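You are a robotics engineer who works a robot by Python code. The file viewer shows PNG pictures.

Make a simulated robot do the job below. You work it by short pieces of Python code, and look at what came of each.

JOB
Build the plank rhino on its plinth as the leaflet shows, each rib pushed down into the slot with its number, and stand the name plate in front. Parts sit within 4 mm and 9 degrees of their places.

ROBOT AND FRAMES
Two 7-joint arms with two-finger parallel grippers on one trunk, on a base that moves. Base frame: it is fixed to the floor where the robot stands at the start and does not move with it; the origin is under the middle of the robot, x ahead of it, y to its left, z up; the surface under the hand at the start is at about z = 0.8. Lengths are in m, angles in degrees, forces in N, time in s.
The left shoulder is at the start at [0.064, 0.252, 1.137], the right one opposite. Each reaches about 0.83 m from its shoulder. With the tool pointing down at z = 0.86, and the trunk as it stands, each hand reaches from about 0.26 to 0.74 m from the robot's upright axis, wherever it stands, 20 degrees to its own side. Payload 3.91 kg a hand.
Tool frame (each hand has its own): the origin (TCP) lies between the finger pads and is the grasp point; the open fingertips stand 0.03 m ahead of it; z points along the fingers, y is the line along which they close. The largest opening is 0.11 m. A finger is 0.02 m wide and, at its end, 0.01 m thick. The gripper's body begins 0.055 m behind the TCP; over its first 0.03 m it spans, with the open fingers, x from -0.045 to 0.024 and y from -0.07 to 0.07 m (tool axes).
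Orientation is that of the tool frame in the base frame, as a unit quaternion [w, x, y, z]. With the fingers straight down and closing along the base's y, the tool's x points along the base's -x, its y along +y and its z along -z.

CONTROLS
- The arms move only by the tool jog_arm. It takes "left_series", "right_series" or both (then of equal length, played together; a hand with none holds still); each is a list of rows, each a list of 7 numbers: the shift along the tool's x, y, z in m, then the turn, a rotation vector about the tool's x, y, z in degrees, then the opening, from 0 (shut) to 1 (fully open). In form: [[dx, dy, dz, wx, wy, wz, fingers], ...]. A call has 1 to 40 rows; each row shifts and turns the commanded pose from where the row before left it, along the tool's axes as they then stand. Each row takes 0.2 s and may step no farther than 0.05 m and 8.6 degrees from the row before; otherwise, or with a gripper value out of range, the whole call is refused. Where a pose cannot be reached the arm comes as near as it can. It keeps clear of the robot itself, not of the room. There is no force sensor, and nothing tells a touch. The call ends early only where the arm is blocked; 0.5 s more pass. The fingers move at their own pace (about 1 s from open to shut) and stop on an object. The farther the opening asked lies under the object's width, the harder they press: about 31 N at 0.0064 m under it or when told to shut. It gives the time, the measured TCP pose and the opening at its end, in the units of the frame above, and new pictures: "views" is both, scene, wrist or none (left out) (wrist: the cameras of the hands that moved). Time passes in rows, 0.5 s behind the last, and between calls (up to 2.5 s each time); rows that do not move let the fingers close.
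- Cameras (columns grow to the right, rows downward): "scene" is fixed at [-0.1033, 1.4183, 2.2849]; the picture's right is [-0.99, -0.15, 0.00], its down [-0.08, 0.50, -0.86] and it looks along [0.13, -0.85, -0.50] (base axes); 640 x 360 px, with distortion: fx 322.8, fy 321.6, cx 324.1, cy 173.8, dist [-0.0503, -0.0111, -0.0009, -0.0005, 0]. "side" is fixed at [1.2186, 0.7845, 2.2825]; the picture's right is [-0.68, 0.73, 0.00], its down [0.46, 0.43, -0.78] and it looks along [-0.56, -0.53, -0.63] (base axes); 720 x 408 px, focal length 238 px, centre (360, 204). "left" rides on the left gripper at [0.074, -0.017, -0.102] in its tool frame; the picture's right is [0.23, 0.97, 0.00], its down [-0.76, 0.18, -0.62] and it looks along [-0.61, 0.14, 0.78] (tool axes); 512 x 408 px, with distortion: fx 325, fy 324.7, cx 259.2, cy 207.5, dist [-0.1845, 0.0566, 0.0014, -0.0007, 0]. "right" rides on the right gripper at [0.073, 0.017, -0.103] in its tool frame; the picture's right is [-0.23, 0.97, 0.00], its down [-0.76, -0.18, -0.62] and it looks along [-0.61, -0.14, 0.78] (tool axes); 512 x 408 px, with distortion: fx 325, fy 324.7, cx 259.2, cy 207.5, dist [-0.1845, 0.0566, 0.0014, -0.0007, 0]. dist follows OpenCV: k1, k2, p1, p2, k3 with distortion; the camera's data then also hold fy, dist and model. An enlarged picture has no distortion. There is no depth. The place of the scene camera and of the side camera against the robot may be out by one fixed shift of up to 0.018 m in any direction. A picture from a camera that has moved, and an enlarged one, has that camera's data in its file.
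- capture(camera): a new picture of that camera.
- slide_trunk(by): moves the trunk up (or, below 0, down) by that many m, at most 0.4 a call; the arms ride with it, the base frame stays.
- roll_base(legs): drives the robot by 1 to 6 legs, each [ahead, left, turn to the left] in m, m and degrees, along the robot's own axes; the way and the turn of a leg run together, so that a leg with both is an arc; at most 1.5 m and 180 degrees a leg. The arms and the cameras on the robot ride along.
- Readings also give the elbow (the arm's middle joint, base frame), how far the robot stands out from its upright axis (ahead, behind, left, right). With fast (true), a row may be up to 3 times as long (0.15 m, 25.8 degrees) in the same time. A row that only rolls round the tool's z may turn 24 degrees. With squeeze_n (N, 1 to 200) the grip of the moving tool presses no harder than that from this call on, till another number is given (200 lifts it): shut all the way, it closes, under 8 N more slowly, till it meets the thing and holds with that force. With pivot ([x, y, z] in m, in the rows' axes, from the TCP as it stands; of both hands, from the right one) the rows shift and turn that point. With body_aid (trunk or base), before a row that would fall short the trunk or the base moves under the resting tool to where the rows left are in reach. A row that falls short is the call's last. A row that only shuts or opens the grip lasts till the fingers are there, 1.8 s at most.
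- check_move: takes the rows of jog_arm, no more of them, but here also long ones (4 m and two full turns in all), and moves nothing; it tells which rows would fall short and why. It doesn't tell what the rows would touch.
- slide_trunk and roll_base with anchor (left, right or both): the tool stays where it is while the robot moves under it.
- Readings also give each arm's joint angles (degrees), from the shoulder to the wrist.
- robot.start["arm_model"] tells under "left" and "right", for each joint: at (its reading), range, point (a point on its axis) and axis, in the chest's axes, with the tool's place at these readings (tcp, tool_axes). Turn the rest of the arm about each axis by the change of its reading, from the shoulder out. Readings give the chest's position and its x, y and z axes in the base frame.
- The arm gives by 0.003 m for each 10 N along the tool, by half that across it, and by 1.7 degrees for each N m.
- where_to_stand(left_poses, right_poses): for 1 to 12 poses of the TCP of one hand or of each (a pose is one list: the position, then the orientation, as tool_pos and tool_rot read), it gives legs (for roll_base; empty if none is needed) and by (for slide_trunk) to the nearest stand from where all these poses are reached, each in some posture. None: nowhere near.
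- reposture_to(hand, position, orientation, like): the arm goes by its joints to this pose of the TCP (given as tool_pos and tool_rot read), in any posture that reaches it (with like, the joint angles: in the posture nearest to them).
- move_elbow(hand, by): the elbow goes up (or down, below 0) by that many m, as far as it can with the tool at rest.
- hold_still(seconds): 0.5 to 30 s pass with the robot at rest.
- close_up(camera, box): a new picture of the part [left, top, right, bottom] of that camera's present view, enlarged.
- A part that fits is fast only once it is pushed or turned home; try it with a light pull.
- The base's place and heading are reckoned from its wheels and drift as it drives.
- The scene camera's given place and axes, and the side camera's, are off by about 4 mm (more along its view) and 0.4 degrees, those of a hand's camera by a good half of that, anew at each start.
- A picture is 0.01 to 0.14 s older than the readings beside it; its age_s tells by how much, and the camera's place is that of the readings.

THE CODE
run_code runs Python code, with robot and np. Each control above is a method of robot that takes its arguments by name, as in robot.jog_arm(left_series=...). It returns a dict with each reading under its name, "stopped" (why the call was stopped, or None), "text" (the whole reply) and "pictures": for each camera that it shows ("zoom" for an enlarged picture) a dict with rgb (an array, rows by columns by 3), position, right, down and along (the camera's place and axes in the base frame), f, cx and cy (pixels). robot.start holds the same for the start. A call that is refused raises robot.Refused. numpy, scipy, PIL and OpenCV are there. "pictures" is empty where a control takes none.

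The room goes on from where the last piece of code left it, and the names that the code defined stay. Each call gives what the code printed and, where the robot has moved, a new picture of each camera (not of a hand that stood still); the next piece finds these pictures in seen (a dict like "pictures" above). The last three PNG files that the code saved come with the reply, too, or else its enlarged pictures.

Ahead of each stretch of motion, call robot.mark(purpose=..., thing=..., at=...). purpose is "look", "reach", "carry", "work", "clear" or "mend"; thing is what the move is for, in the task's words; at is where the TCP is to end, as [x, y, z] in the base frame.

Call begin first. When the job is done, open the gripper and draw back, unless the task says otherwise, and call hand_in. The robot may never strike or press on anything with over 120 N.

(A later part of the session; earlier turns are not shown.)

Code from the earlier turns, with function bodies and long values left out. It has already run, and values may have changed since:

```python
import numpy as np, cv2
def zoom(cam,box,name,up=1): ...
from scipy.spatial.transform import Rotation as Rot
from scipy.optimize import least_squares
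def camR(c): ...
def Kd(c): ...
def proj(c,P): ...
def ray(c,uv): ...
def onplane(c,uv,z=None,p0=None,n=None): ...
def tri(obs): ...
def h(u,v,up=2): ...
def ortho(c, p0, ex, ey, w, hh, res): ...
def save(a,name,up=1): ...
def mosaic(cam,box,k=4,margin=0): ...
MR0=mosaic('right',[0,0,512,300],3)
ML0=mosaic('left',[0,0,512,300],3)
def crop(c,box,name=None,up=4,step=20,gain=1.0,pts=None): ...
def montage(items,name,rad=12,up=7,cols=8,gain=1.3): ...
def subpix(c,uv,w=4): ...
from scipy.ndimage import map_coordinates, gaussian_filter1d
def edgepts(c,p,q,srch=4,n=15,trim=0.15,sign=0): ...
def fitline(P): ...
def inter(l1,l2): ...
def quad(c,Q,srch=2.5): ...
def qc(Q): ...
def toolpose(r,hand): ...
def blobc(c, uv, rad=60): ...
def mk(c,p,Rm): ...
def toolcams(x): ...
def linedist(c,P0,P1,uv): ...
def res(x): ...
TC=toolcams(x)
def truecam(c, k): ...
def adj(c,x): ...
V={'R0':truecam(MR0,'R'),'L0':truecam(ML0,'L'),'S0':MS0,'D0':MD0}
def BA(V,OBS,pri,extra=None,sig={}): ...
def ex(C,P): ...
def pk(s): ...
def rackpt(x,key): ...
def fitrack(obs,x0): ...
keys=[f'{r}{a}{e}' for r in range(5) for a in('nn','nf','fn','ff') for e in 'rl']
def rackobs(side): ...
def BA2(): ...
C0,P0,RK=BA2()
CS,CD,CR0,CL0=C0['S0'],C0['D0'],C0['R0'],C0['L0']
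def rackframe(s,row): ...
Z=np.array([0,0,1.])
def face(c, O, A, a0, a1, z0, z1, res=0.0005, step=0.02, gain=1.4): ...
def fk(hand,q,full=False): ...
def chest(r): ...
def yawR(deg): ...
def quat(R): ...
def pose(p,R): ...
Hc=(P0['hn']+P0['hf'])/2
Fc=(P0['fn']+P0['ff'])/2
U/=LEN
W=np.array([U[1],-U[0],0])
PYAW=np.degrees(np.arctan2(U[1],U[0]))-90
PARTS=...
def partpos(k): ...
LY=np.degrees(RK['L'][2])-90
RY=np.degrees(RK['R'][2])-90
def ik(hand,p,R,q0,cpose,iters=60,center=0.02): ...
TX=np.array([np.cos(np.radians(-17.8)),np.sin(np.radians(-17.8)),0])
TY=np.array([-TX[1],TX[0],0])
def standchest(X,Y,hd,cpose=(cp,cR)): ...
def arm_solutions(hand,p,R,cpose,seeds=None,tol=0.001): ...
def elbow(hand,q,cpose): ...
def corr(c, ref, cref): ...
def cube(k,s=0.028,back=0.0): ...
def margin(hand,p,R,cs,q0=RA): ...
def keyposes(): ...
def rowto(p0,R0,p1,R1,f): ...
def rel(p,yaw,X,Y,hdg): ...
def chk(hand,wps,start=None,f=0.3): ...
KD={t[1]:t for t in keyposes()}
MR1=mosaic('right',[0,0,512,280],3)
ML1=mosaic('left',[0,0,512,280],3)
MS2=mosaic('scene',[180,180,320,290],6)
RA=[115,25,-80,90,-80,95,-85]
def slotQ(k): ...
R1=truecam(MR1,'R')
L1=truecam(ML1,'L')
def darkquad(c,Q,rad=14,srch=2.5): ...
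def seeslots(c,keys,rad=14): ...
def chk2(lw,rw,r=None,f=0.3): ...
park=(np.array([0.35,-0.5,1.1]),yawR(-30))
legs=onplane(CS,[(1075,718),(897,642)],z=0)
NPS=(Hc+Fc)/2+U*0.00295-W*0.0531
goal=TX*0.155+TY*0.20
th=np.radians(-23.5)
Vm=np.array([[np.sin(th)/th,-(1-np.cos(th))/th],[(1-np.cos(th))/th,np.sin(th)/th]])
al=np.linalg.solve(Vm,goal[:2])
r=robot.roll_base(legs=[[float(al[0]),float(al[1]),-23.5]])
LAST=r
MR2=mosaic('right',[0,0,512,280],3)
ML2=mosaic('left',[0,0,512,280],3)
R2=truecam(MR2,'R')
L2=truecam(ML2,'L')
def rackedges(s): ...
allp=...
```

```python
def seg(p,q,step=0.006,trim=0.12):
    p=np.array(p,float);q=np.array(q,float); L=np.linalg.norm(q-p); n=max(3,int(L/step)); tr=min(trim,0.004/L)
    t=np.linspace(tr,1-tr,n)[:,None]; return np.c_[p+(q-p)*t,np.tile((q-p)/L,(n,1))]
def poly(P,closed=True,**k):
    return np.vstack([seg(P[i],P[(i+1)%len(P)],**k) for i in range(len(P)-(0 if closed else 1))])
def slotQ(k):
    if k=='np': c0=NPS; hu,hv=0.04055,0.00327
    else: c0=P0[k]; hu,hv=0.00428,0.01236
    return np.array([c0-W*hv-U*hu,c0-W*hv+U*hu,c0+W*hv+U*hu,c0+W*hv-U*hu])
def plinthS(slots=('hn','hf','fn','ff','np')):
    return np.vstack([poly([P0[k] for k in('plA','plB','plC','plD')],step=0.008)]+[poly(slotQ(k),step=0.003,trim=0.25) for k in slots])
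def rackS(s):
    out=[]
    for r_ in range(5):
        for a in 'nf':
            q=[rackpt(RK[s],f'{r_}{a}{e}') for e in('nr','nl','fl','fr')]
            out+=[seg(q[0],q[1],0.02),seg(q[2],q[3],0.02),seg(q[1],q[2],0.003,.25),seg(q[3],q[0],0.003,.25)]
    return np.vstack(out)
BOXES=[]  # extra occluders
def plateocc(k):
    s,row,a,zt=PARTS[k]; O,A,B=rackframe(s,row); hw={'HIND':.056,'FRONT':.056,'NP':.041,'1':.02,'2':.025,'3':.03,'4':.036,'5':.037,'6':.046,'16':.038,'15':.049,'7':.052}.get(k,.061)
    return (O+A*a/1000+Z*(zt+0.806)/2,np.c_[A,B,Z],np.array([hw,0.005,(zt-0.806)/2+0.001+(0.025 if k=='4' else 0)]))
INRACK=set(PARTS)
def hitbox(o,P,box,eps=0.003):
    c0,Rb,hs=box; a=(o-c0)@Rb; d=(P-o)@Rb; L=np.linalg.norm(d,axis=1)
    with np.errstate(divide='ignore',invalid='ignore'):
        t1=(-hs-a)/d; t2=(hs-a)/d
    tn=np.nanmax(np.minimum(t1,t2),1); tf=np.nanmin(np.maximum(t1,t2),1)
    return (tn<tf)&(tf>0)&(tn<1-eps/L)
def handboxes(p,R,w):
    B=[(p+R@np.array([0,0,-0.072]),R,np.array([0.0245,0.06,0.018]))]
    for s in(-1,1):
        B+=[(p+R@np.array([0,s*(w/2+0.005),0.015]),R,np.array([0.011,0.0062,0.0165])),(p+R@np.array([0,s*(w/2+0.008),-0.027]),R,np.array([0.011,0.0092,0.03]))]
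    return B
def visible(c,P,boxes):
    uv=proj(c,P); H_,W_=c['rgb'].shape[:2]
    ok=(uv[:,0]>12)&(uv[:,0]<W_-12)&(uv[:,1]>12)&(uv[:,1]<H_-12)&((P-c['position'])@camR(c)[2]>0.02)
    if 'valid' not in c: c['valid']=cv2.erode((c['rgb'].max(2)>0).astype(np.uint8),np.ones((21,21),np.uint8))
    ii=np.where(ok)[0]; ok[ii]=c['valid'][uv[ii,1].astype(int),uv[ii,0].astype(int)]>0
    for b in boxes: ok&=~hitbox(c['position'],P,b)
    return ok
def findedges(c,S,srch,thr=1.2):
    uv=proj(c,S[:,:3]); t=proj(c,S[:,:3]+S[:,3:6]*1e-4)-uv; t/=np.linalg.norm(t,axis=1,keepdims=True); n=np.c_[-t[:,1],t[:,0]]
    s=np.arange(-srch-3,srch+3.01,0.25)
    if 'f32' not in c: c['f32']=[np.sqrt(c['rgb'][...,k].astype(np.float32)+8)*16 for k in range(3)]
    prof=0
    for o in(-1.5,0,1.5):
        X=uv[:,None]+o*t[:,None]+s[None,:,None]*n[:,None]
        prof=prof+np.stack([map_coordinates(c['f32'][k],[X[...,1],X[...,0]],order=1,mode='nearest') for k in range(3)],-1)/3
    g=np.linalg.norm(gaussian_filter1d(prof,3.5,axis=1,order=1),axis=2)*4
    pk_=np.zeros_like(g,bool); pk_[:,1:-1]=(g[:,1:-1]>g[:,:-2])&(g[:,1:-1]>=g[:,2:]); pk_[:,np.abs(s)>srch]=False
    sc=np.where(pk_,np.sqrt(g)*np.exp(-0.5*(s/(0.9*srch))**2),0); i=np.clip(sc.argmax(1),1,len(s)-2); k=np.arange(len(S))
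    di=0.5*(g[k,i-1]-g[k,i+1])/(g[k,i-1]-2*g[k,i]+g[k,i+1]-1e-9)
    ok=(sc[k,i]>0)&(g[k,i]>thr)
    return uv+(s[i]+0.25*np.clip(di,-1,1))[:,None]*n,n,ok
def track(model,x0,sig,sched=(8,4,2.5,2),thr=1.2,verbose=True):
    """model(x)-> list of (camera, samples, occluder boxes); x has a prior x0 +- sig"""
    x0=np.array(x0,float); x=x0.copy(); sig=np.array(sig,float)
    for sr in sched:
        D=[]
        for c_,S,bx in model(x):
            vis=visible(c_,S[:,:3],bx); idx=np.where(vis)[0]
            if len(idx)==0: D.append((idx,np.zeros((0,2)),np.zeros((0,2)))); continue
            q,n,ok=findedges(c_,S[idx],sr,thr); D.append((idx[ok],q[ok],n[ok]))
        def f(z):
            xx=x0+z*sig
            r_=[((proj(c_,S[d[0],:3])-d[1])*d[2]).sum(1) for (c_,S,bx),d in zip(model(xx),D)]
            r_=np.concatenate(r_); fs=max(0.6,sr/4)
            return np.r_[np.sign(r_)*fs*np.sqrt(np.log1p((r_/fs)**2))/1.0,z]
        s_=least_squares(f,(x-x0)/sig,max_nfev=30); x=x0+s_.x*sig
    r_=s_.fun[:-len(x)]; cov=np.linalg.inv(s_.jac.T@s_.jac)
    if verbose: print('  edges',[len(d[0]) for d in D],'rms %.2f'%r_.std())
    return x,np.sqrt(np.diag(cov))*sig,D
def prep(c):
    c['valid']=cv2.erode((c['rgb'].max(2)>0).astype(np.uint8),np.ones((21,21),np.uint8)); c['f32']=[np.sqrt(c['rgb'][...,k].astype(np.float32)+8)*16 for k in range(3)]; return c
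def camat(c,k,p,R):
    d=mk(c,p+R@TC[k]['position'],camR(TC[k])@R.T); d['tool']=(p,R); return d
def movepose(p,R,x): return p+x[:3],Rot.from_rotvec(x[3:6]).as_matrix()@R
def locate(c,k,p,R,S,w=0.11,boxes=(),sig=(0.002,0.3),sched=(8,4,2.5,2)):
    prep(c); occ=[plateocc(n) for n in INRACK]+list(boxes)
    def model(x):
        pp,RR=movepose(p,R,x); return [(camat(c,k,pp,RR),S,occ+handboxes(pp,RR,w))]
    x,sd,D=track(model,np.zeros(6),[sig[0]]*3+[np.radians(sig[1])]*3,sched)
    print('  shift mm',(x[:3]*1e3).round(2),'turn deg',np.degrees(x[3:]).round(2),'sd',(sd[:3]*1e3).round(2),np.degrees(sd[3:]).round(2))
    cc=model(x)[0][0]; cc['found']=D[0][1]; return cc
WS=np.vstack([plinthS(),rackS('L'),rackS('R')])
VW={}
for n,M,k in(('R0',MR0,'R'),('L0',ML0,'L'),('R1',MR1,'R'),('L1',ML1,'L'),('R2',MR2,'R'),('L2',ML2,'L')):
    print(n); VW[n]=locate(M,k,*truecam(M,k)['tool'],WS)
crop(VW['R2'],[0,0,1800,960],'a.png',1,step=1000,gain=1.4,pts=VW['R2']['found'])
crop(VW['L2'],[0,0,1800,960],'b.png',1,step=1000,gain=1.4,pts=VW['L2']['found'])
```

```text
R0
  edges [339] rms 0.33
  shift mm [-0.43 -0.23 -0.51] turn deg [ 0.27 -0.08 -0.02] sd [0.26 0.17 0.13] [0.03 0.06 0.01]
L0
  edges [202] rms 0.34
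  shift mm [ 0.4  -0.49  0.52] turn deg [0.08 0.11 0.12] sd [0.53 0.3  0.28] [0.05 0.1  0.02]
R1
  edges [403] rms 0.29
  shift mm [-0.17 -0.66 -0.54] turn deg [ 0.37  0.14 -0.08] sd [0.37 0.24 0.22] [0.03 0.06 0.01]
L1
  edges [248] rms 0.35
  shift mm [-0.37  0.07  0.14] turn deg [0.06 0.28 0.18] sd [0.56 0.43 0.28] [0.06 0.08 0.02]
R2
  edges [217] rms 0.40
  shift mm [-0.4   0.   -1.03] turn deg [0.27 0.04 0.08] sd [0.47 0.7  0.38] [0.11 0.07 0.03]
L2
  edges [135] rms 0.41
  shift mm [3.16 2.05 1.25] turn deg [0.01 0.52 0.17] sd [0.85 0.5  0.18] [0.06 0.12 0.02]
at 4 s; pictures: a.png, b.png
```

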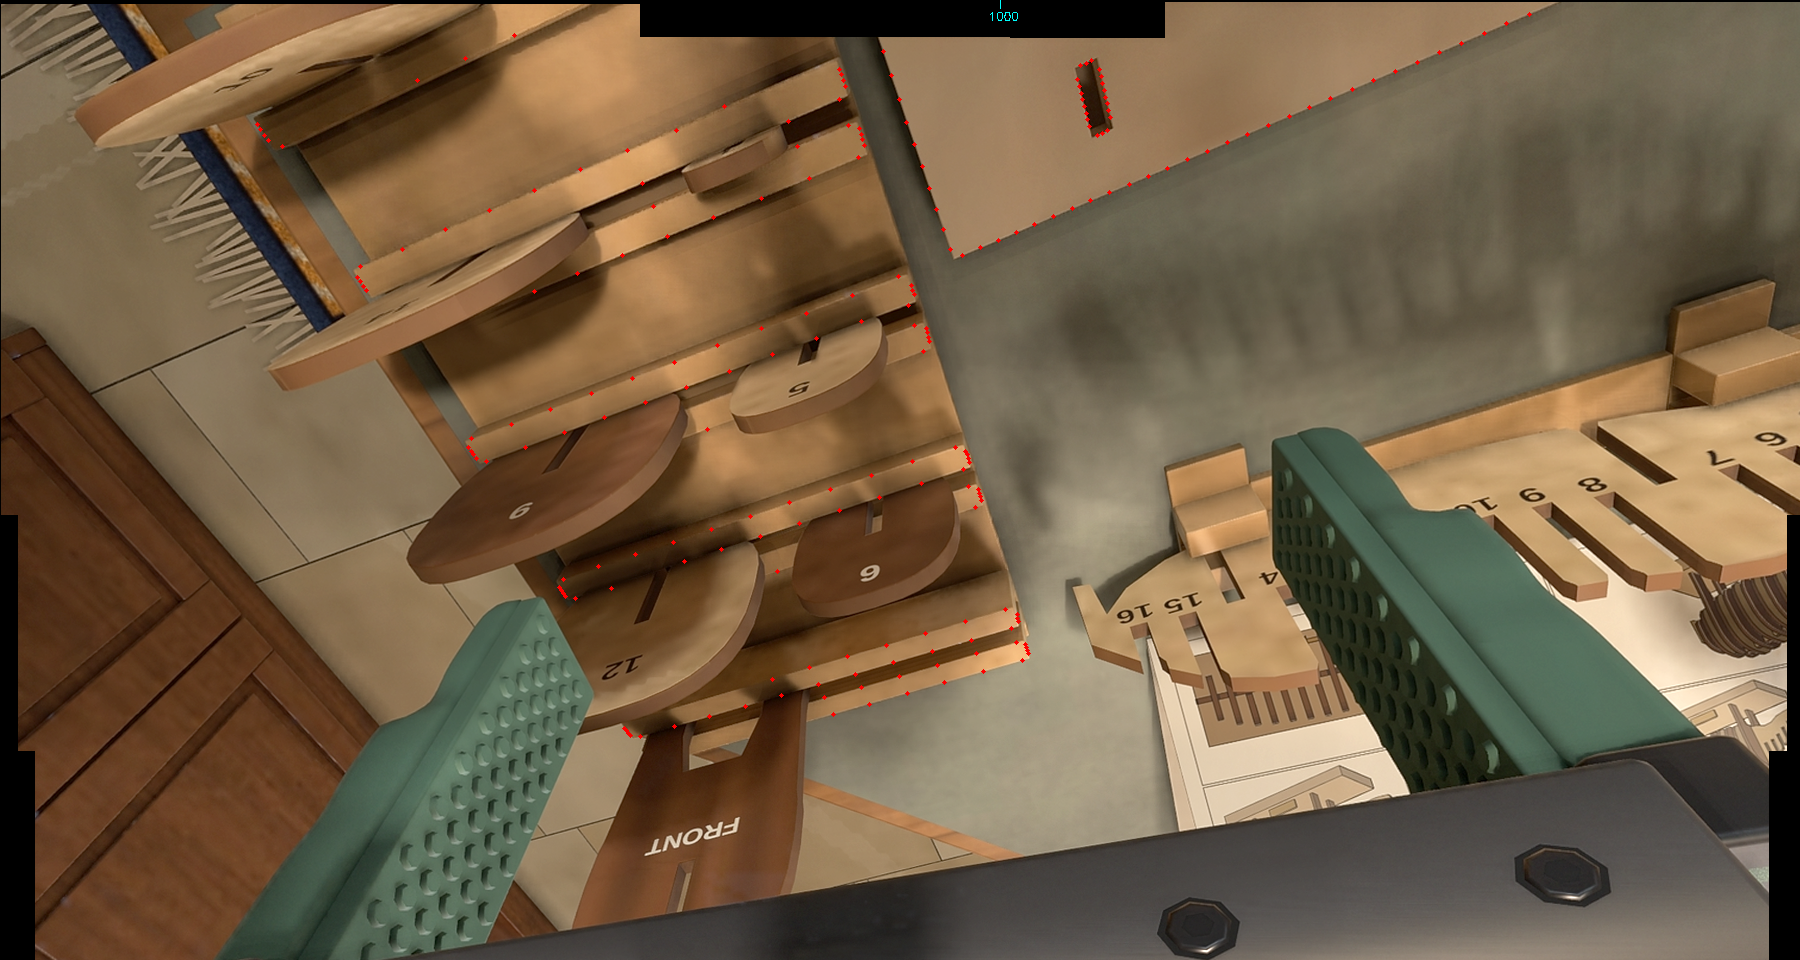

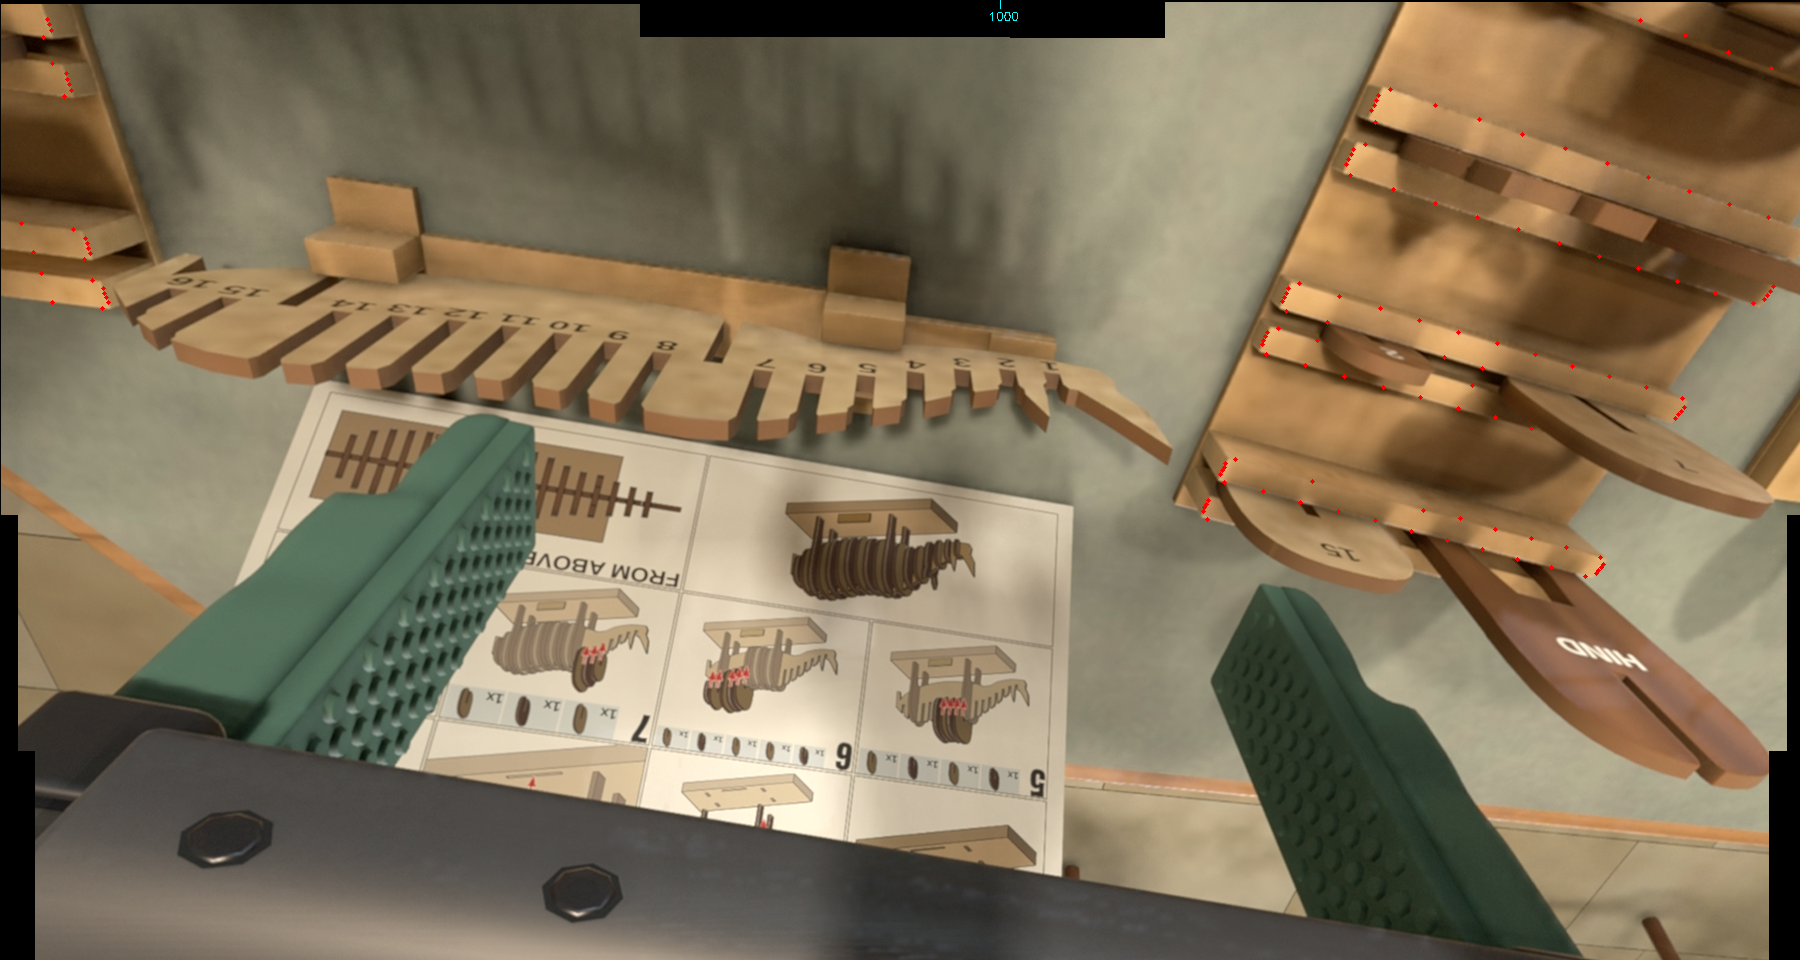

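```python
CH=chest(LAST)
def jq(hand,r=None): return np.array((r or LAST)[hand+'_joint angles'])
def wfk(hand,q,full=False):
    T,Rt,pts,axs=fk(hand,q,True); o=(CH[0]+CH[1]@T,CH[1]@Rt)
    return o+((CH[0]+pts@CH[1].T),) if full else o
O,A,B=rackframe('R',4)
pg=partpos('FRONT')+A*0.012+Z*0.085; Rg=yawR(RY-90)
q1,e=ik('right',pg,Rg,RA,CH); print(q1.round(0),e)
q0=jq('right')
for t in np.linspace(0,1,11):
    p,R,pts=wfk('right',q0+(q1-q0)*t,True); print(round(t,1),p.round(3),'tilt %.0f'%np.degrees(np.arccos(-R[2,2])),'tip z %.3f'%(p+R@[0,0,.03])[2],'elbow',pts[3].round(2))
for m,q in arm_solutions('right',pg,Rg,CH): print(round(m),q.round(0))
KD={t[1]:t for t in keyposes()}
for n,(hd,_,p,y) in KD.items():
    m,q=margin(hd,p,yawR(y),CH,RA); print(n,round(m),q.round(0).astype(int).tolist(),end=' ; ')
```

```text
[114.  34. -99.  53. -81.  93. -78.] 3.8992706292891397e-16
code32:12: RuntimeWarning: invalid value encountered in arccos
  p,R,pts=wfk('right',q0+(q1-q0)*t,True); print(round(t,1),p.round(3),'tilt %.0f'%np.degrees(np.arccos(-R[2,2])),'tip z %.3f'%(p+R@[0,0,.03])[2],'elbow',pts[3].round(2))
0.0 [ 0.478 -0.196  1.185] tilt nan tip z 1.155 elbow [ 0.21 -0.33  1.46]
0.1 [ 0.462 -0.318  1.232] tilt 8 tip z 1.203 elbow [ 0.13 -0.35  1.45]
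0.2 [ 0.415 -0.42   1.249] tilt 15 tip z 1.220 elbow [ 0.06 -0.37  1.42]
0.3 [ 0.366 -0.493  1.226] tilt 20 tip z 1.198 elbow [ 0.02 -0.39  1.36]
0.4 [ 0.341 -0.533  1.172] tilt 25 tip z 1.144 elbow [ 0.  -0.4  1.3]
0.5 [ 0.354 -0.542  1.107] tilt 29 tip z 1.081 elbow [ 0.02 -0.41  1.24]
0.6 [ 0.4   -0.525  1.054] tilt 32 tip z 1.028 elbow [ 0.07 -0.42  1.19]
0.7 [ 0.463 -0.493  1.025] tilt 31 tip z 1.000 elbow [ 0.14 -0.43  1.18]
0.8 [ 0.527 -0.459  1.026] tilt 26 tip z 0.999 elbow [ 0.21 -0.42  1.19]
0.9 [ 0.583 -0.434  1.057] tilt 15 tip z 1.029 elbow [ 0.27 -0.4   1.23]
1.0 [ 0.626 -0.425  1.122] tilt nan tip z 1.092 elbow [ 0.32 -0.36  1.29]
22 [114.  34. -99.  53. -81.  93. -78.]
21 [113.  34. -98.  53.  98. -94. 102.]
9 [ 119.  -14.  111.   53.   67.   86. -131.]
7 [ 113.  -16.   96.   53.   81.   93. -133.]
7 [112. -16.  94.  53. -98. -94.  47.]
0 [-61. 147.  69.  53. 108. -89. 100.]
0 [-61. 147.  68.  53. -71.  88. -80.]
HINDpick 11 [107, 47, -94, 42, -87, 91, -96] ; 15pick 19 [92, 45, -92, 58, -91, 77, -78] ; 15put 12 [109, -11, -97, 84, -83, 82, -77] ; 15hi 12 [125, -11, -92, 80, -68, 88, -82] ; 7pick 24 [92, 64, -91, 68, -90, 78, -88] ; 7put 17 [112, 29, -98, 127, -86, 83, -74] ; 7hi 23 [129, 29, -89, 121, -64, 90, -80] ; 2pick 30 [84, 58, -92, 80, -97, 71, -67] ; 2put 7 [96, 52, -99, 137, -103, 84, -85] ; 2hi 5 [107, 53, -95, 139, -90, 87, -85] ; 11pick 34 [89, 79, -89, 89, -92, 77, -81] ; 11put 31 [112, 8, -98, 109, -83, 81, -72] ; 11hi 27 [129, 9, -90, 103, -64, 88, -78] ; 4pick 41 [84, 72, -91, 103, -100, 73, -59] ; 4put 9 [104, 43, -99, 135, -96, 84, -79] ; 4hi 10 [118, 43, -93, 134, -77, 88, -81] ; 8pick 39 [86, 93, -88, 105, -93, 75, -79] ; 8put 23 [112, 20, -98, 121, -85, 82, -72] ; 8hi 25 [130, 21, -89, 113, -63, 90, -79] ; 16pick 26 [78, 83, -92, 118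, -106, 68, -54] ; 16put 8 [106, -15, -98, 78, -85, 82, -79] ; 16hi 8 [118, -15, -94, 77, -74, 86, -81] ; 13pick 27 [82, 107, -90, 117, -94, 70, -81] ; 13put 24 [112, 1, -98, 100, -82, 81, -73] ; 13hi 24 [130, 1, -90, 93, -63, 89, -80] ; 3pick 14 [72, 95, -94, 130, -112, 62, -51] ; 3put 8 [99, 47, -99, 136, -100, 84, -82] ; 3hi 7 [112, 48, -95, 137, -85, 87, -83] ; FRONTpick 16 [108, 36, -96, 53, -85, 90, -79] ; 12pick 29 [95, 52, -93, 78, -93, 80, -70] ; 12put 23 [111, 24, -98, 121, -85, 82, -93] ; 12hi 24 [129, 25, -89, 114, -64, 91, -99] ; 6pick 33 [93, 42, -96, 86, -96, 77, -52] ; 6put 19 [111, -4, -98, 100, -83, 81, -86] ; 6hi 20 [126, -3, -91, 96, -67, 86, -90] ; 9pick 35 [93, 65, -92, 100, -96, 80, -62] ; 9put 31 [112, 12, -98, 113, -84, 81, -88] ; 9hi 26 [129, 13, -89, 107, -64, 89, -95] ; 5pick 39 [89, 53, -96, 105, -103, 76, -42] ; 5put 15 [108, -8, -98, 96, -85, 81, -86] ; 5hi 16 [122, -7, -92, 94, -72, 84, -89] ; 14pick 27 [89, 78, -90, 117, -99, 79, -57] ; 14put 20 [111, 33, -97, 124, -86, 84, -98] ; 14hi 22 [128, 32, -90, 117, -64, 93, -103] ; 1pick 26 [79, 60, -96, 118, -114, 73, -34] ; 1put -39 [93, -17, -96, 83, -100, 80, -88] ; 1hi -48 [92, -21, -84, 77, -103, 96, -86] ; 10pick 13 [83, 91, -89, 131, -102, 75, -55] ; 10put 28 [112, 16, -98, 116, -85, 81, -90] ; 10hi 26 [129, 17, -89, 109, -64, 89, -96] ; NPpick 12 [72, 70, -96, 132, -123, 72, -28] ; Hput 15 [112, -8, -97, 92, -82, 82, -73] ; Fput 27 [113, 4, -97, 110, -83, 80, -83] ; NPput 20 [85, 25, -108, 124, -118, 79, 6] ;
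at 4 s; pictures: none, as the robot has not moved
```

```python
for back,dz in((0.0,0.16),(0.05,0.16),(0.08,0.15),(0.05,0.19)):
    pt=partpos('FRONT')+A*0.012-B*back+Z*dz
    q1,e=ik('right',pt,Rg,[125,34,-100,60,-75,92,-80],CH); out=[]
    for t in np.linspace(0,1,21):
        p,R,pts=wfk('right',q0+(q1-q0)*t,True)
        tips=np.array([p+R@[0,s*0.06,0.03] for s in(-1,1)]); i=tips[:,2].argmin()
        dl=np.linalg.norm(np.cross(p-wfk('right',q0)[0],pt-wfk('right',q0)[0]))/np.linalg.norm(pt-wfk('right',q0)[0])
        out.append((tips[i,2],np.linalg.norm(tips-partpos('FRONT'),axis=1).min(),p[2],dl))
    print(back,dz,q1.round(0),'min tip z, min dist, min tcp z',np.min(out,0)[:3],'off line',np.max(out,0)[3])
```

```text
0.0 0.16 [ 121.   30. -102.   45.  -77.  100.  -82.] min tip z, min dist, min tcp z [1.0174 0.0255 1.0496] off line 0.30898753032634
0.05 0.16 [ 125.   42. -102.   67.  -76.   99.  -72.] min tip z, min dist, min tcp z [1.0589 0.0625 1.0937] off line 0.2593250758034453
0.08 0.15 [ 125.   48. -101.   77.  -77.   98.  -67.] min tip z, min dist, min tcp z [1.0717 0.0847 1.1073] off line 0.23183272623322648
0.05 0.19 [ 128.   40. -103.   63.  -74.  101.  -74.] min tip z, min dist, min tcp z [1.0695 0.0769 1.1041] off line 0.26429493619678934
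at 4 s; pictures: none, as the robot has not moved
```

```python
robot.mark(purpose='reach',thing='FRONT leg plate',at=[float(v) for v in partpos('FRONT')+A*0.012-Z*0.01])
for back in(0.04,0.08,0.12,0.16):
    pt=partpos('FRONT')+A*0.012-B*back+Z*0.15
    q1,e=ik('right',pt,Rg,[125,40,-100,60,-75,92,-80],CH)
    try:
        r=robot.reposture_to(hand='right',position=[float(v) for v in pt],orientation=quat(Rg),like=[float(v) for v in q1]); LAST=r
        print(back,pt,q1.round(0)); print(r['text']); break
    except robot.Refused as ex_: print(back,'refused',ex_)
```

```text
0.04 [ 0.5877 -0.4128  1.187 ] [ 123.   40. -102.   64.  -77.   98.  -73.]
t: 10.4
left_tool_pos: [0.707, 0.1034, 1.2286]
left_tool_rot: [0.0, 0.208, 0.978, 0.0]
left_grip_width: 0.1101
left_joint angles: [110.7, 31.2, -67.7, 91.8, -82.3, 115.5, -116.3]
left_elbow: [0.664, 0.3772, 1.2811]
right_tool_pos: [0.5885, -0.4139, 1.1866]
right_tool_rot: [0.0, 0.808, 0.589, -0.002]
right_grip_width: 0.11
right_joint angles: [123.3, 40.4, -99.9, 64.0, -78.0, 99.4, -73.0]
right_elbow: [0.2875, -0.3801, 1.3231]
trunk travel left (down, up): [-0.49, 0.024]
robot x, y, heading: [0.2101, 0.1438, -23.9]
stands out: [0.644, 0.28, 0.478, 0.513]
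chest position: [0.2156, 0.1401, 1.2394]
chest axes: [[0.8871, -0.397, -0.2354], [0.4085, 0.9128, -0.0001], [0.2148, -0.0961, 0.9719]]
at 10 s; pictures: scene, right, side
```

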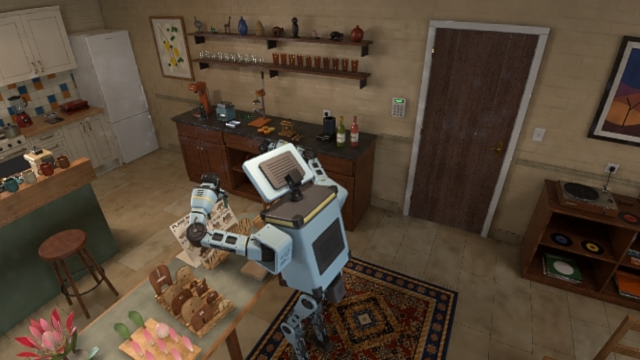

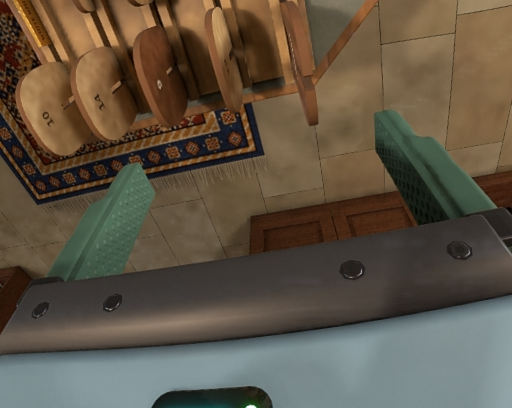

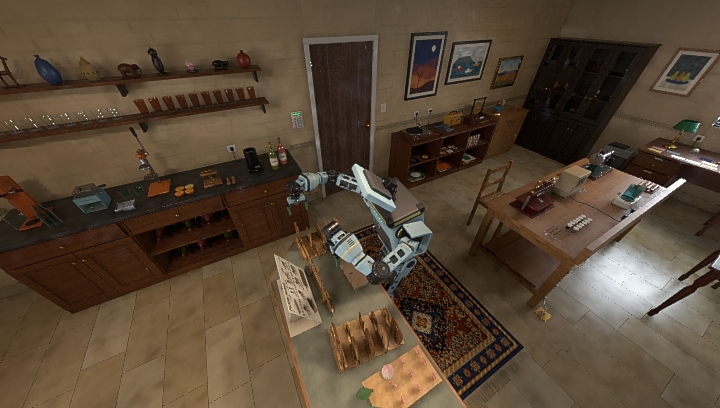

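```python
MR3=mosaic('right',[0,0,400,200],3)
VW['R3']=locate(MR3,'R',*truecam(MR3,'R')['tool'],WS,sched=(10,6,3,2))
print(VW['R3']['tool'],pt)
crop(VW['R3'],[0,0,MR3['rgb'].shape[1],MR3['rgb'].shape[0]],'a.png',1,step=100,gain=1.4,pts=VW['R3']['found'])
ims=[]
O,A,B=rackframe('R',4)
CS2=prep(corr(MS2,None,CS))
for c_ in(VW['R2'],VW['R1'],CS,VW['R3']): ims.append(face(c_,O-B*0.004,A,-0.02,0.13,0.82,1.05,res=0.0004,step=0.01))
save(np.hstack(ims),'b.png')
```

```text
edges [70] rms 0.34
  shift mm [1.29 0.02 0.39] turn deg [ 0.06 -0.19  0.19] sd [0.86 1.11 0.83] [0.15 0.15 0.07]
(array([ 0.5891, -0.4126,  1.1884]), array([[ 0.3025,  0.9532,  0.0004],
       [ 0.9532, -0.3025, -0.0014],
       [-0.0012,  0.0008, -1.    ]])) [ 0.5877 -0.4128  1.187 ]
at 10 s; pictures: a.png, b.png
```

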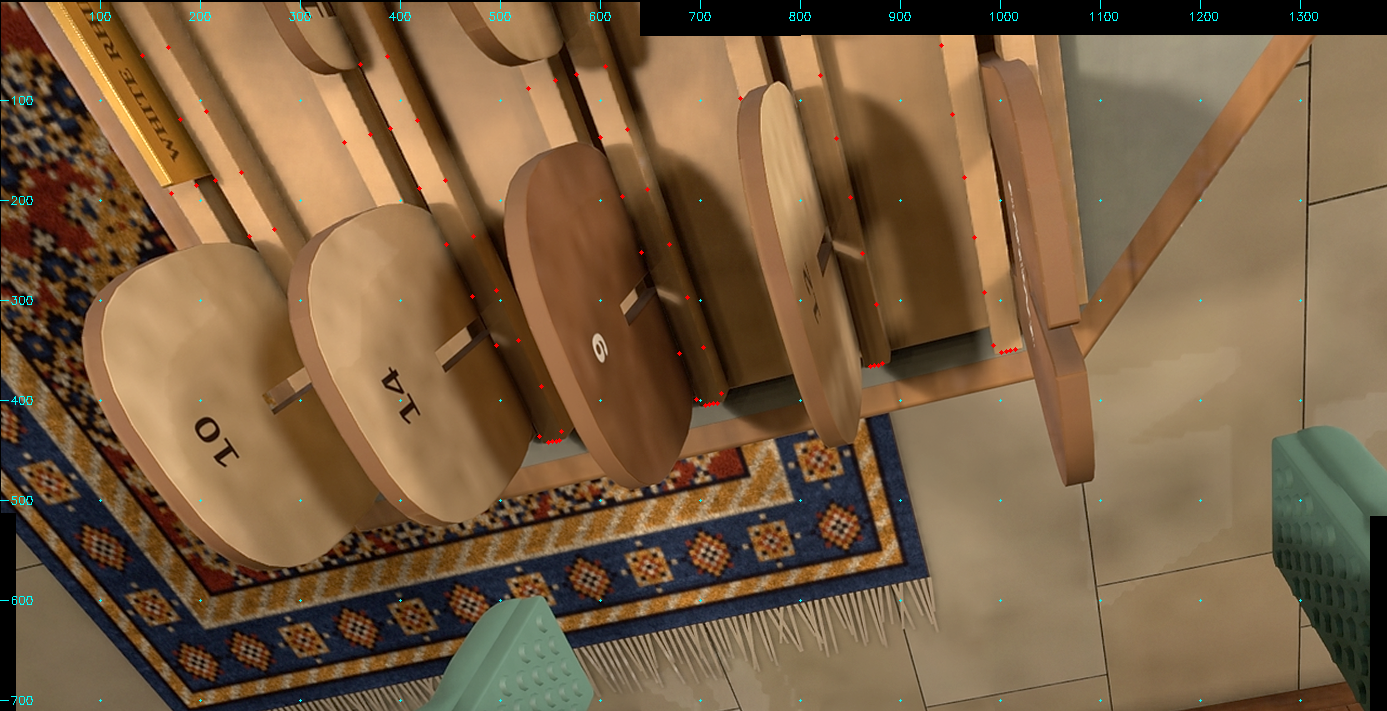

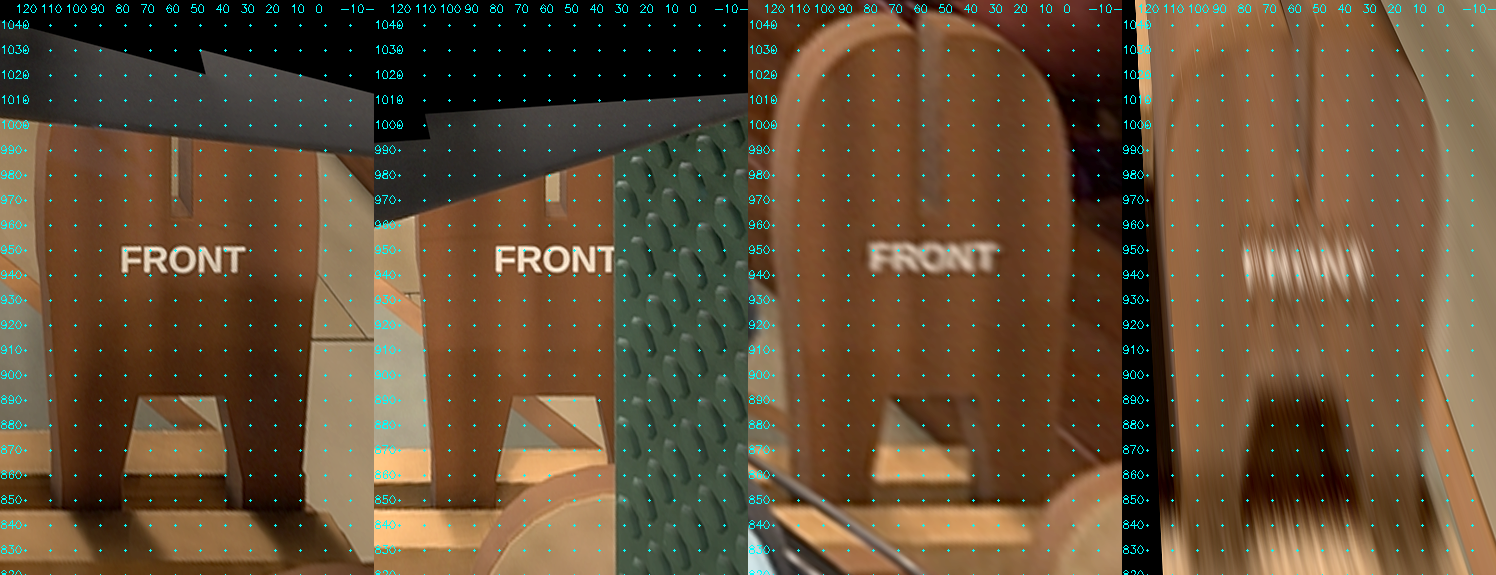

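```python
from scipy.spatial.transform import Slerp
CMD={'right':(pt.copy(),Rg.copy()),'left':(np.array(LAST['left_tool_pos']),yawR(-24.0))}
GRIP={'right':1.0,'left':1.0}
HK={'left':'L','right':'R'}
def WP(p,R=None,f=None,r=0.03,v=0.04): return dict(p=np.array(p,float),R=R,f=f,r=r,v=v)
def plan(hand,wps,start=None,f0=None,acc=0.016,wmax=7.0):
    """poses every 0.2 s through the way points; f (m) is set on leaving for a point, v is the top step on the way to it"""
    p0,R0=start or CMD[hand]; f=GRIP[hand] if f0 is None else f0
    P=[p0]; Rs=[R0]; Fs=[]; Vs=[]
    for w in wps:
        P.append(w['p']); Rs.append(w['R'] if w['R'] is not None else Rs[-1])
        if w['f'] is not None: f=w['f']/0.11
        Fs.append(f); Vs.append(w['v'])
    n=len(wps); Ls=[max(np.linalg.norm(P[i+1]-P[i]),1e-6) for i in range(n)]
    cut=[0]+[min(wps[i-1]['r'],Ls[i-1]*(0.95 if i==1 else 0.5),Ls[i]*(0.95 if i==n-1 else 0.5)) for i in range(1,n)]+[0]
    D=[];Us=[]
    for i in range(n):
        a=cut[i]/Ls[i]; b=1-cut[i+1]/Ls[i]
        for t in np.linspace(a,b,60,endpoint=(i==n-1)): D.append(P[i]+(P[i+1]-P[i])*t); Us.append(i+t)
        if i<n-1 and cut[i+1]>0:
            s0=P[i]+(P[i+1]-P[i])*b; a2=cut[i+1]/Ls[i+1]; s1=P[i+1]+(P[i+2]-P[i+1])*a2
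            for t in np.linspace(0,1,30,endpoint=False): D.append((1-t)**2*s0+2*t*(1-t)*P[i+1]+t*t*s1); Us.append(i+b+(1-b+a2)*t)
    D=np.array(D); Us=np.clip(np.array(Us),0,n); sl=Slerp(np.arange(n+1),Rot.from_matrix(np.array(Rs))); RR=sl(Us)
    ds=np.linalg.norm(np.diff(D,axis=0),axis=1); da=np.degrees((RR[:-1].inv()*RR[1:]).magnitude())
    si=np.minimum(Us[:-1].astype(int),n-1); dl=np.maximum(np.maximum(ds,da/wmax*0.04),1e-9)
    vl=np.minimum(np.array(Vs)[si]*dl/np.maximum(ds,1e-9),0.04); v=np.r_[0,np.minimum(vl[:-1],vl[1:]),0]
    for i in range(1,len(v)): v[i]=min(v[i],np.sqrt(v[i-1]**2+2*acc*dl[i-1]))
    for i in range(len(v)-2,-1,-1): v[i]=min(v[i],np.sqrt(v[i+1]**2+2*acc*dl[i]))
    T=np.r_[0,np.cumsum(2*dl/np.maximum(v[:-1]+v[1:],1e-9))]; N=max(1,int(np.ceil(T[-1]))); ts=np.linspace(0,T[-1],N+1)[1:]
    u=np.interp(ts,T,Us); Pp=np.stack([np.interp(ts,T,D[:,k]) for k in range(3)],1); Rr=sl(np.clip(u,0,n)).as_matrix()
    return [(Pp[i],Rr[i],Fs[min(int(u[i]-1e-9),n-1)]) for i in range(N)]
def hold(last,n,f=None): return [(last[0],last[1],last[2] if f is None else f/0.11)]*n
def here(hand): return (CMD[hand][0],CMD[hand][1],GRIP[hand])
def torows(hand,seq):
    p,R=CMD[hand]; rows=[]
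    for p1,R1_,f in seq: rows.append(rowto(p,R,p1,R1_,min(1.0,max(0.0,f)))); p,R=p1,R1_
    return rows
LOG=[]
def go(left=None,right=None,check=True,dry=False,**kw):
    global LAST,CH
    S={k:list(v) for k,v in(('left',left),('right',right)) if v}; n=max(len(v) for v in S.values())
    for k in S: S[k]+=[S[k][-1]]*(n-len(S[k]))
    for i in range(0,n,40):
        args={k+'_series':torows(k,v[i:i+40]) for k,v in S.items()}
        if check or dry:
            t=robot.check_move(**args)['text']
            if dry: print(n,t); return
            if 'short' in t: print('CHECK:',t); raise RuntimeError('not in reach')
        r=robot.jog_arm(**args,**kw); LAST=r; CH=chest(r)
        for k,v in S.items(): e=v[min(i+40,n)-1]; CMD[k]=(e[0].copy(),e[1].copy()); GRIP[k]=e[2]
        if r['stopped']: print('STOPPED',r['text']); raise RuntimeError('stopped')
    for k in S:
        p,R=toolpose(r,k)
        print('%s t=%.1f rows=%d pos'%(k,r['t'],n),p,'err mm',((p-CMD[k][0])*1e3).round(1),'deg',np.degrees(Rot.from_matrix(R@CMD[k][1].T).as_rotvec()).round(2),'w',r[k+'_grip_width'],'q',np.round(r[k+'_joint angles']).astype(int).tolist())
    return r
def mark(purpose,thing,at): robot.mark(purpose=purpose,thing=thing,at=[round(float(v),4) for v in at])
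PARTS['FRONT']=('R',4,57,1.037)
O,A,B=rackframe('R',4); RRk=yawR(RY-90); RLk=yawR(LY+90)
OFF={'right':np.array([0.001,0,0.0008]),'left':np.array([0.0015,0.001,0.001])}  # seen minus commanded
gF=partpos('FRONT')+A*0.012-Z*0.010-OFF['right']
OL,AL,BL_=rackframe('L',4)
gH=partpos('HIND')-AL*0.012-Z*0.010-OFF['left']
rs=plan('right',[WP(gF+Z*0.085,RRk,0.036),WP(gF,v=0.025)])
ls=plan('left',[WP(gH+Z*0.12-BL_*0.05,RLk,0.036,r=0.05),WP(gH+Z*0.07)])
mark('reach','FRONT and HIND leg plates',gF)
r=go(left=ls,right=rs)
```

```text
left t=14.5 rows=18 pos [0.9438 0.3802 1.0908] err mm [-2.2 -0.5  0.8] deg [-0.09  0.35 -0.04] w 0.0359 q [111, 47, -98, 46, -85, 92, -93]
right t=14.5 rows=18 pos [ 0.6252 -0.424   1.0258] err mm [ 0.1  0.1 -0.4] deg [ 0.16 -0.02 -0.09] w 0.0358 q [106, 35, -102, 55, -82, 83, -77]
at 14 s; pictures: scene, right, left, side
```

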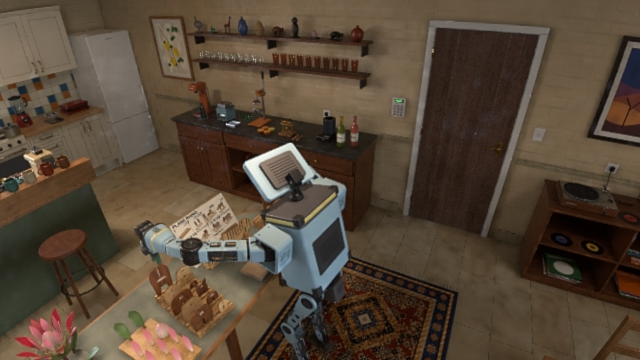

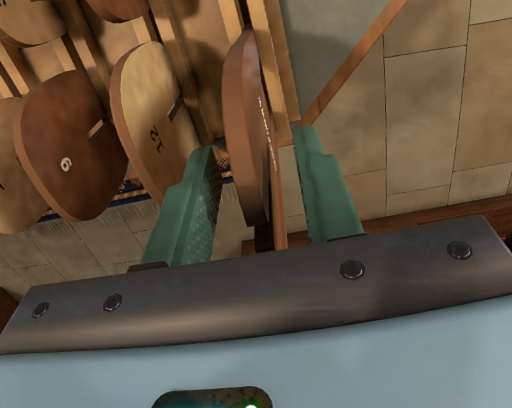

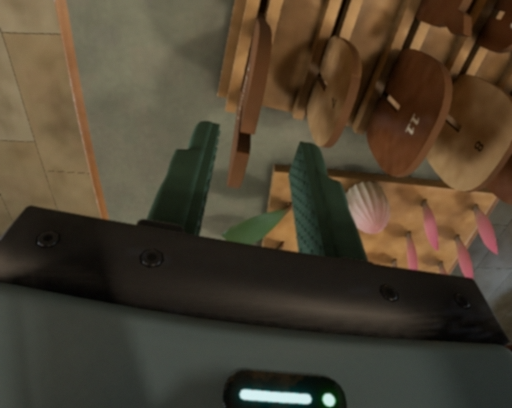

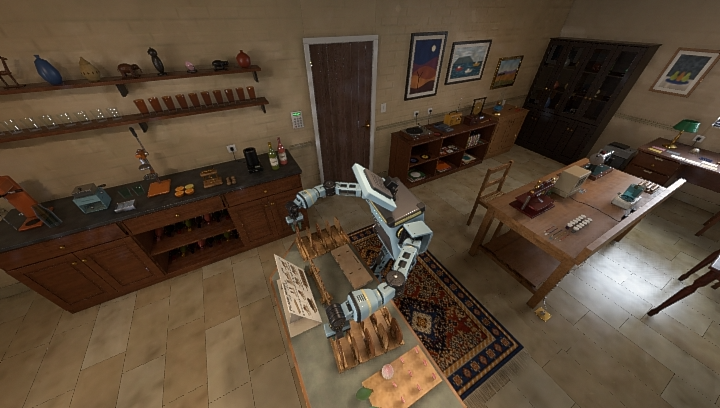

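```python
def snap(hand,box=(60,0,460,260),k=3):
    M=mosaic(hand,list(box),k); return prep(M)
MR4=snap('right'); ML4=snap('left',(110,0,512,260))
VW['R4']=locate(MR4,'R',*truecam(MR4,'R')['tool'],WS,w=0.036,sched=(10,6,3,2))
VW['L4']=locate(ML4,'L',*truecam(ML4,'L')['tool'],WS,w=0.036,sched=(12,6,3,2))
def relrack(c,k):
    s,row,a,zt=PARTS[k]; O,A,B=rackframe(s,row); p,R=c['tool']; d=p-O
    print(k,'tool a %.1f b %.2f z %.4f'%(1e3*d@A,1e3*d@B,p[2]),'tool z axis in A,B deg',np.degrees([R[:,2]@A,R[:,2]@B]).round(2),'yaw',np.degrees(R[:,0]@B).round(2))
relrack(VW['R4'],'FRONT'); relrack(VW['L4'],'HIND')
print(VW['R4']['tool'][0]-CMD['right'][0],VW['L4']['tool'][0]-CMD['left'][0])
def fingerpts(c,w):
    p,R=c['tool']; T=np.array([[x,s*(w/2+0.0005),z] for x in(-.0098,.0098) for s in(-1,1) for z in(.0301,.015,0,-.015)]); return proj(c,p+T@R.T)
def topdots(c,k):
    s,row,a,zt=PARTS[k]; O,A,B=rackframe(s,row)
    return proj(c,[O+A*(a/1000+da)+B*db+Z*zt for da in(-.006,.006) for db in(-.004,.004)])
for n,k,nm in(('R4','FRONT','a.png'),('L4','HIND','b.png')):
    c_=VW[n]; crop(c_,[0,0,c_['rgb'].shape[1],c_['rgb'].shape[0]],nm,1,step=100,gain=1.4,pts=np.vstack([c_['found'],fingerpts(c_,0.036),topdots(c_,k)]))
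```

```text
edges [32] rms 0.50
  shift mm [ 1.17  0.12 -0.13] turn deg [ 0.08  0.02 -0.13] sd [0.68 1.01 0.87] [0.23 0.24 0.13]
  edges [63] rms 0.45
  shift mm [-0.34  0.36 -0.4 ] turn deg [0.14 0.14 0.11] sd [0.74 0.88 0.71] [0.17 0.15 0.08]
FRONT tool a 70.0 b 0.30 z 1.0252 tool z axis in A,B deg [ 0.18 -0.01] yaw 0.2
HIND tool a 158.5 b -3.09 z 1.0895 tool z axis in A,B deg [-0.14 -0.3 ] yaw 0.02
[ 0.0016  0.0009 -0.001 ] [-0.0021  0.0005 -0.0005]
at 14 s; pictures: a.png, b.png
```

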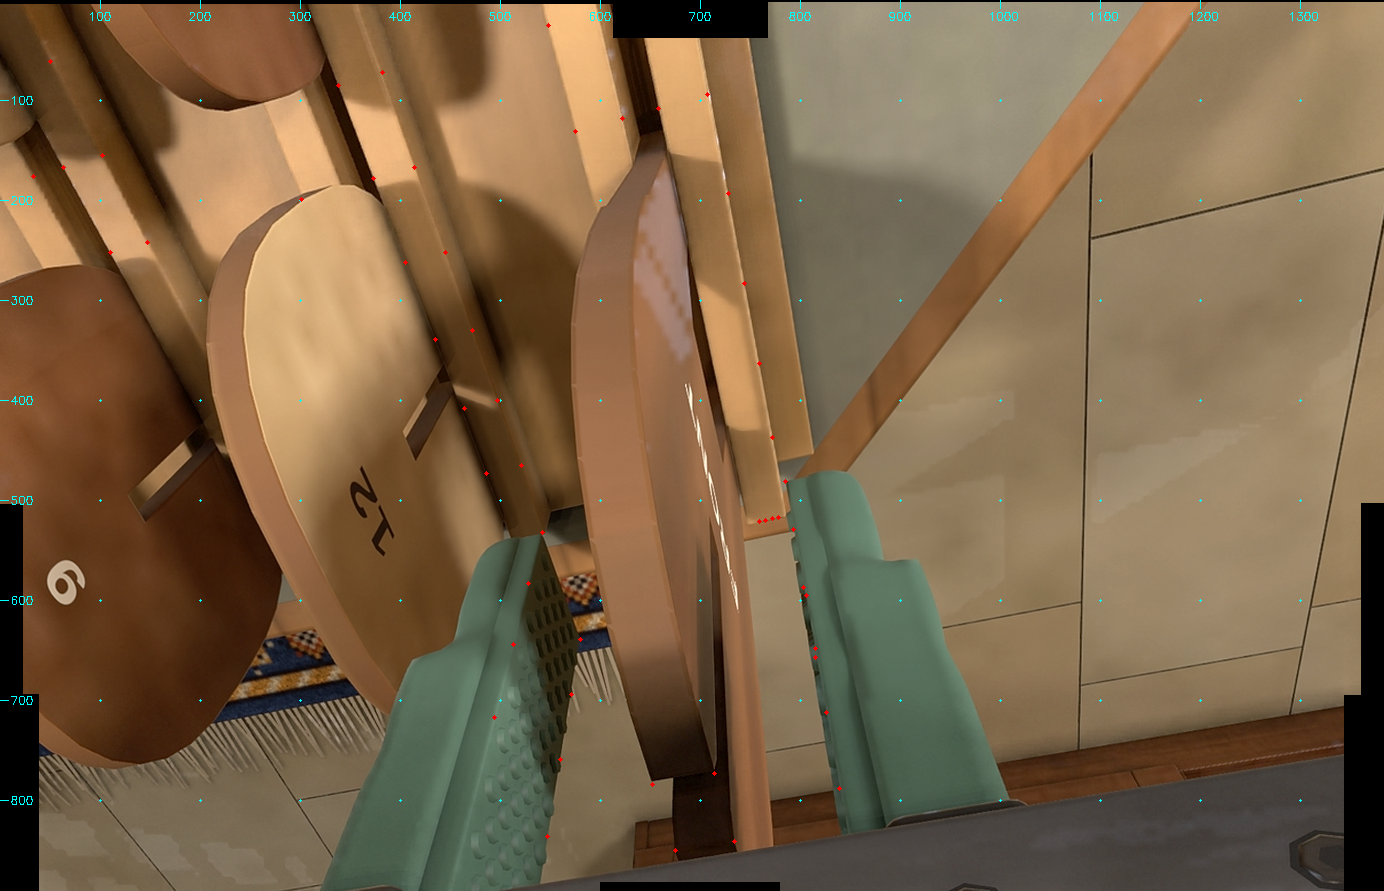

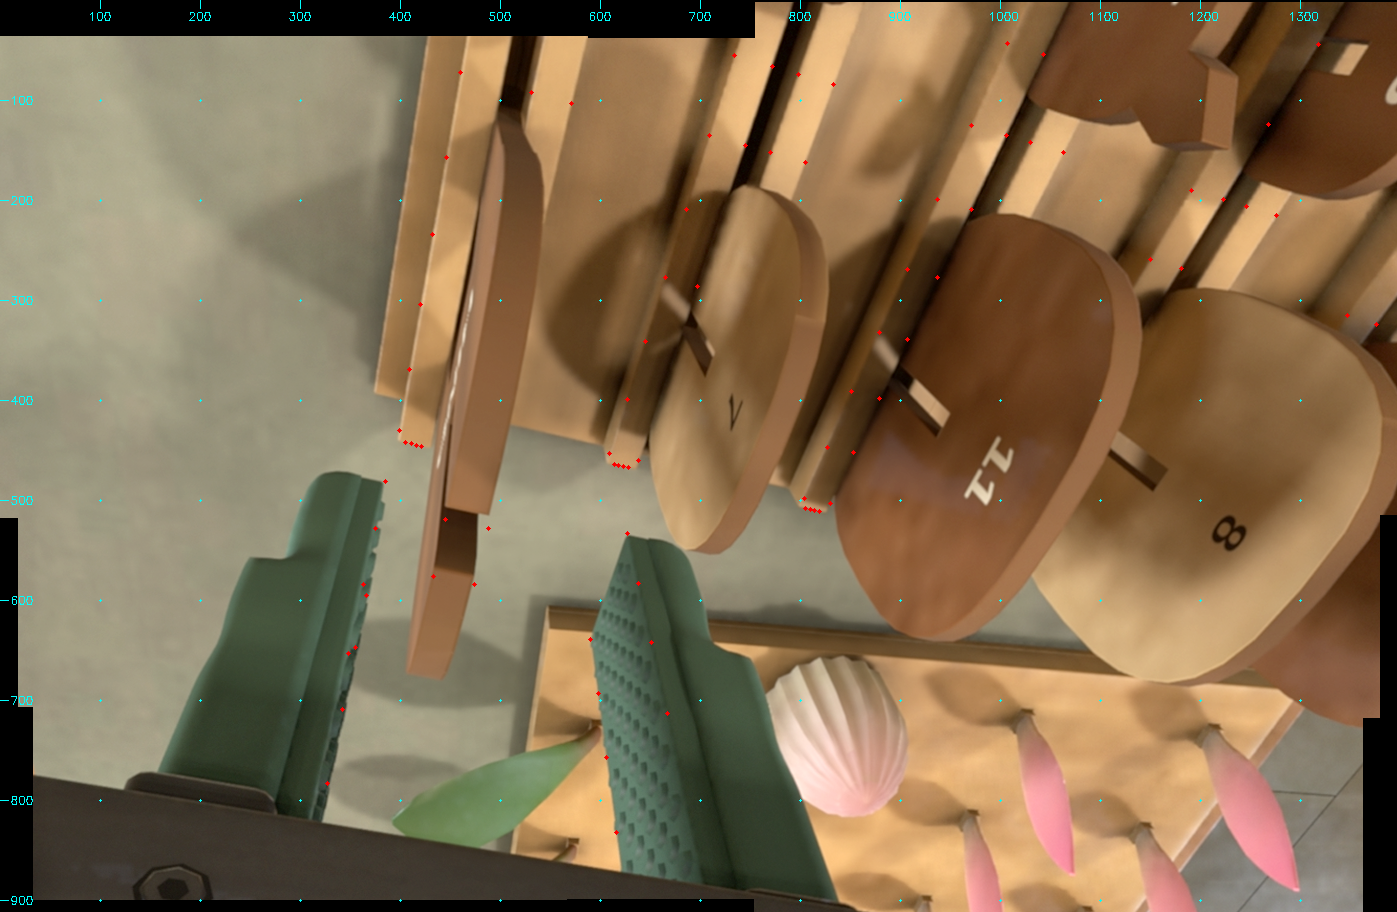

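```python
RP=yawR(PYAW)
mark('reach','FRONT leg plate',gF)
r=go(right=hold(here('right'),1,0.0))
pF=Fc-W*0.013; pF[2]=1.0252+0.8325-0.806+0.022; pF-=OFF['right']
rs=plan('right',[WP(gF+Z*0.05,v=0.02,r=0),WP(gF+Z*0.20,r=0.04),WP(pF*[1,1,0]-U*0.08+Z*1.21,RP,r=0.08),WP(pF+Z*0.04,r=0.03),WP(pF,v=0.025)])
gH=CMD['left'][0]+BL_*0.003+AL*0.001-Z*0.0705
ls=plan('left',[WP(gH+Z*0.05,r=0.01,v=0.025),WP(gH,v=0.02)])
mark('carry','FRONT leg plate',pF)
r=go(right=rs,left=ls)
```

```text
right t=15.2 rows=1 pos [ 0.6251 -0.4241  1.0258] err mm [-0.  -0.  -0.4] deg [ 0.16 -0.02 -0.09] w 0.0073 q [106, 35, -102, 55, -82, 83, -77]
left t=20.9 rows=27 pos [0.948  0.3806 1.0196] err mm [-1.2  0.3  0.1] deg [-0.12  0.19 -0.04] w 0.0359 q [103, 47, -97, 45, -85, 85, -94]
right t=20.9 rows=27 pos [0.496  0.0738 1.0721] err mm [ 0.5  0.7 -0.8] deg [ 0.    0.   -0.18] w 0.0073 q [115, 4, -95, 112, -81, 81, -81]
at 21 s; pictures: scene, right, left, side
```

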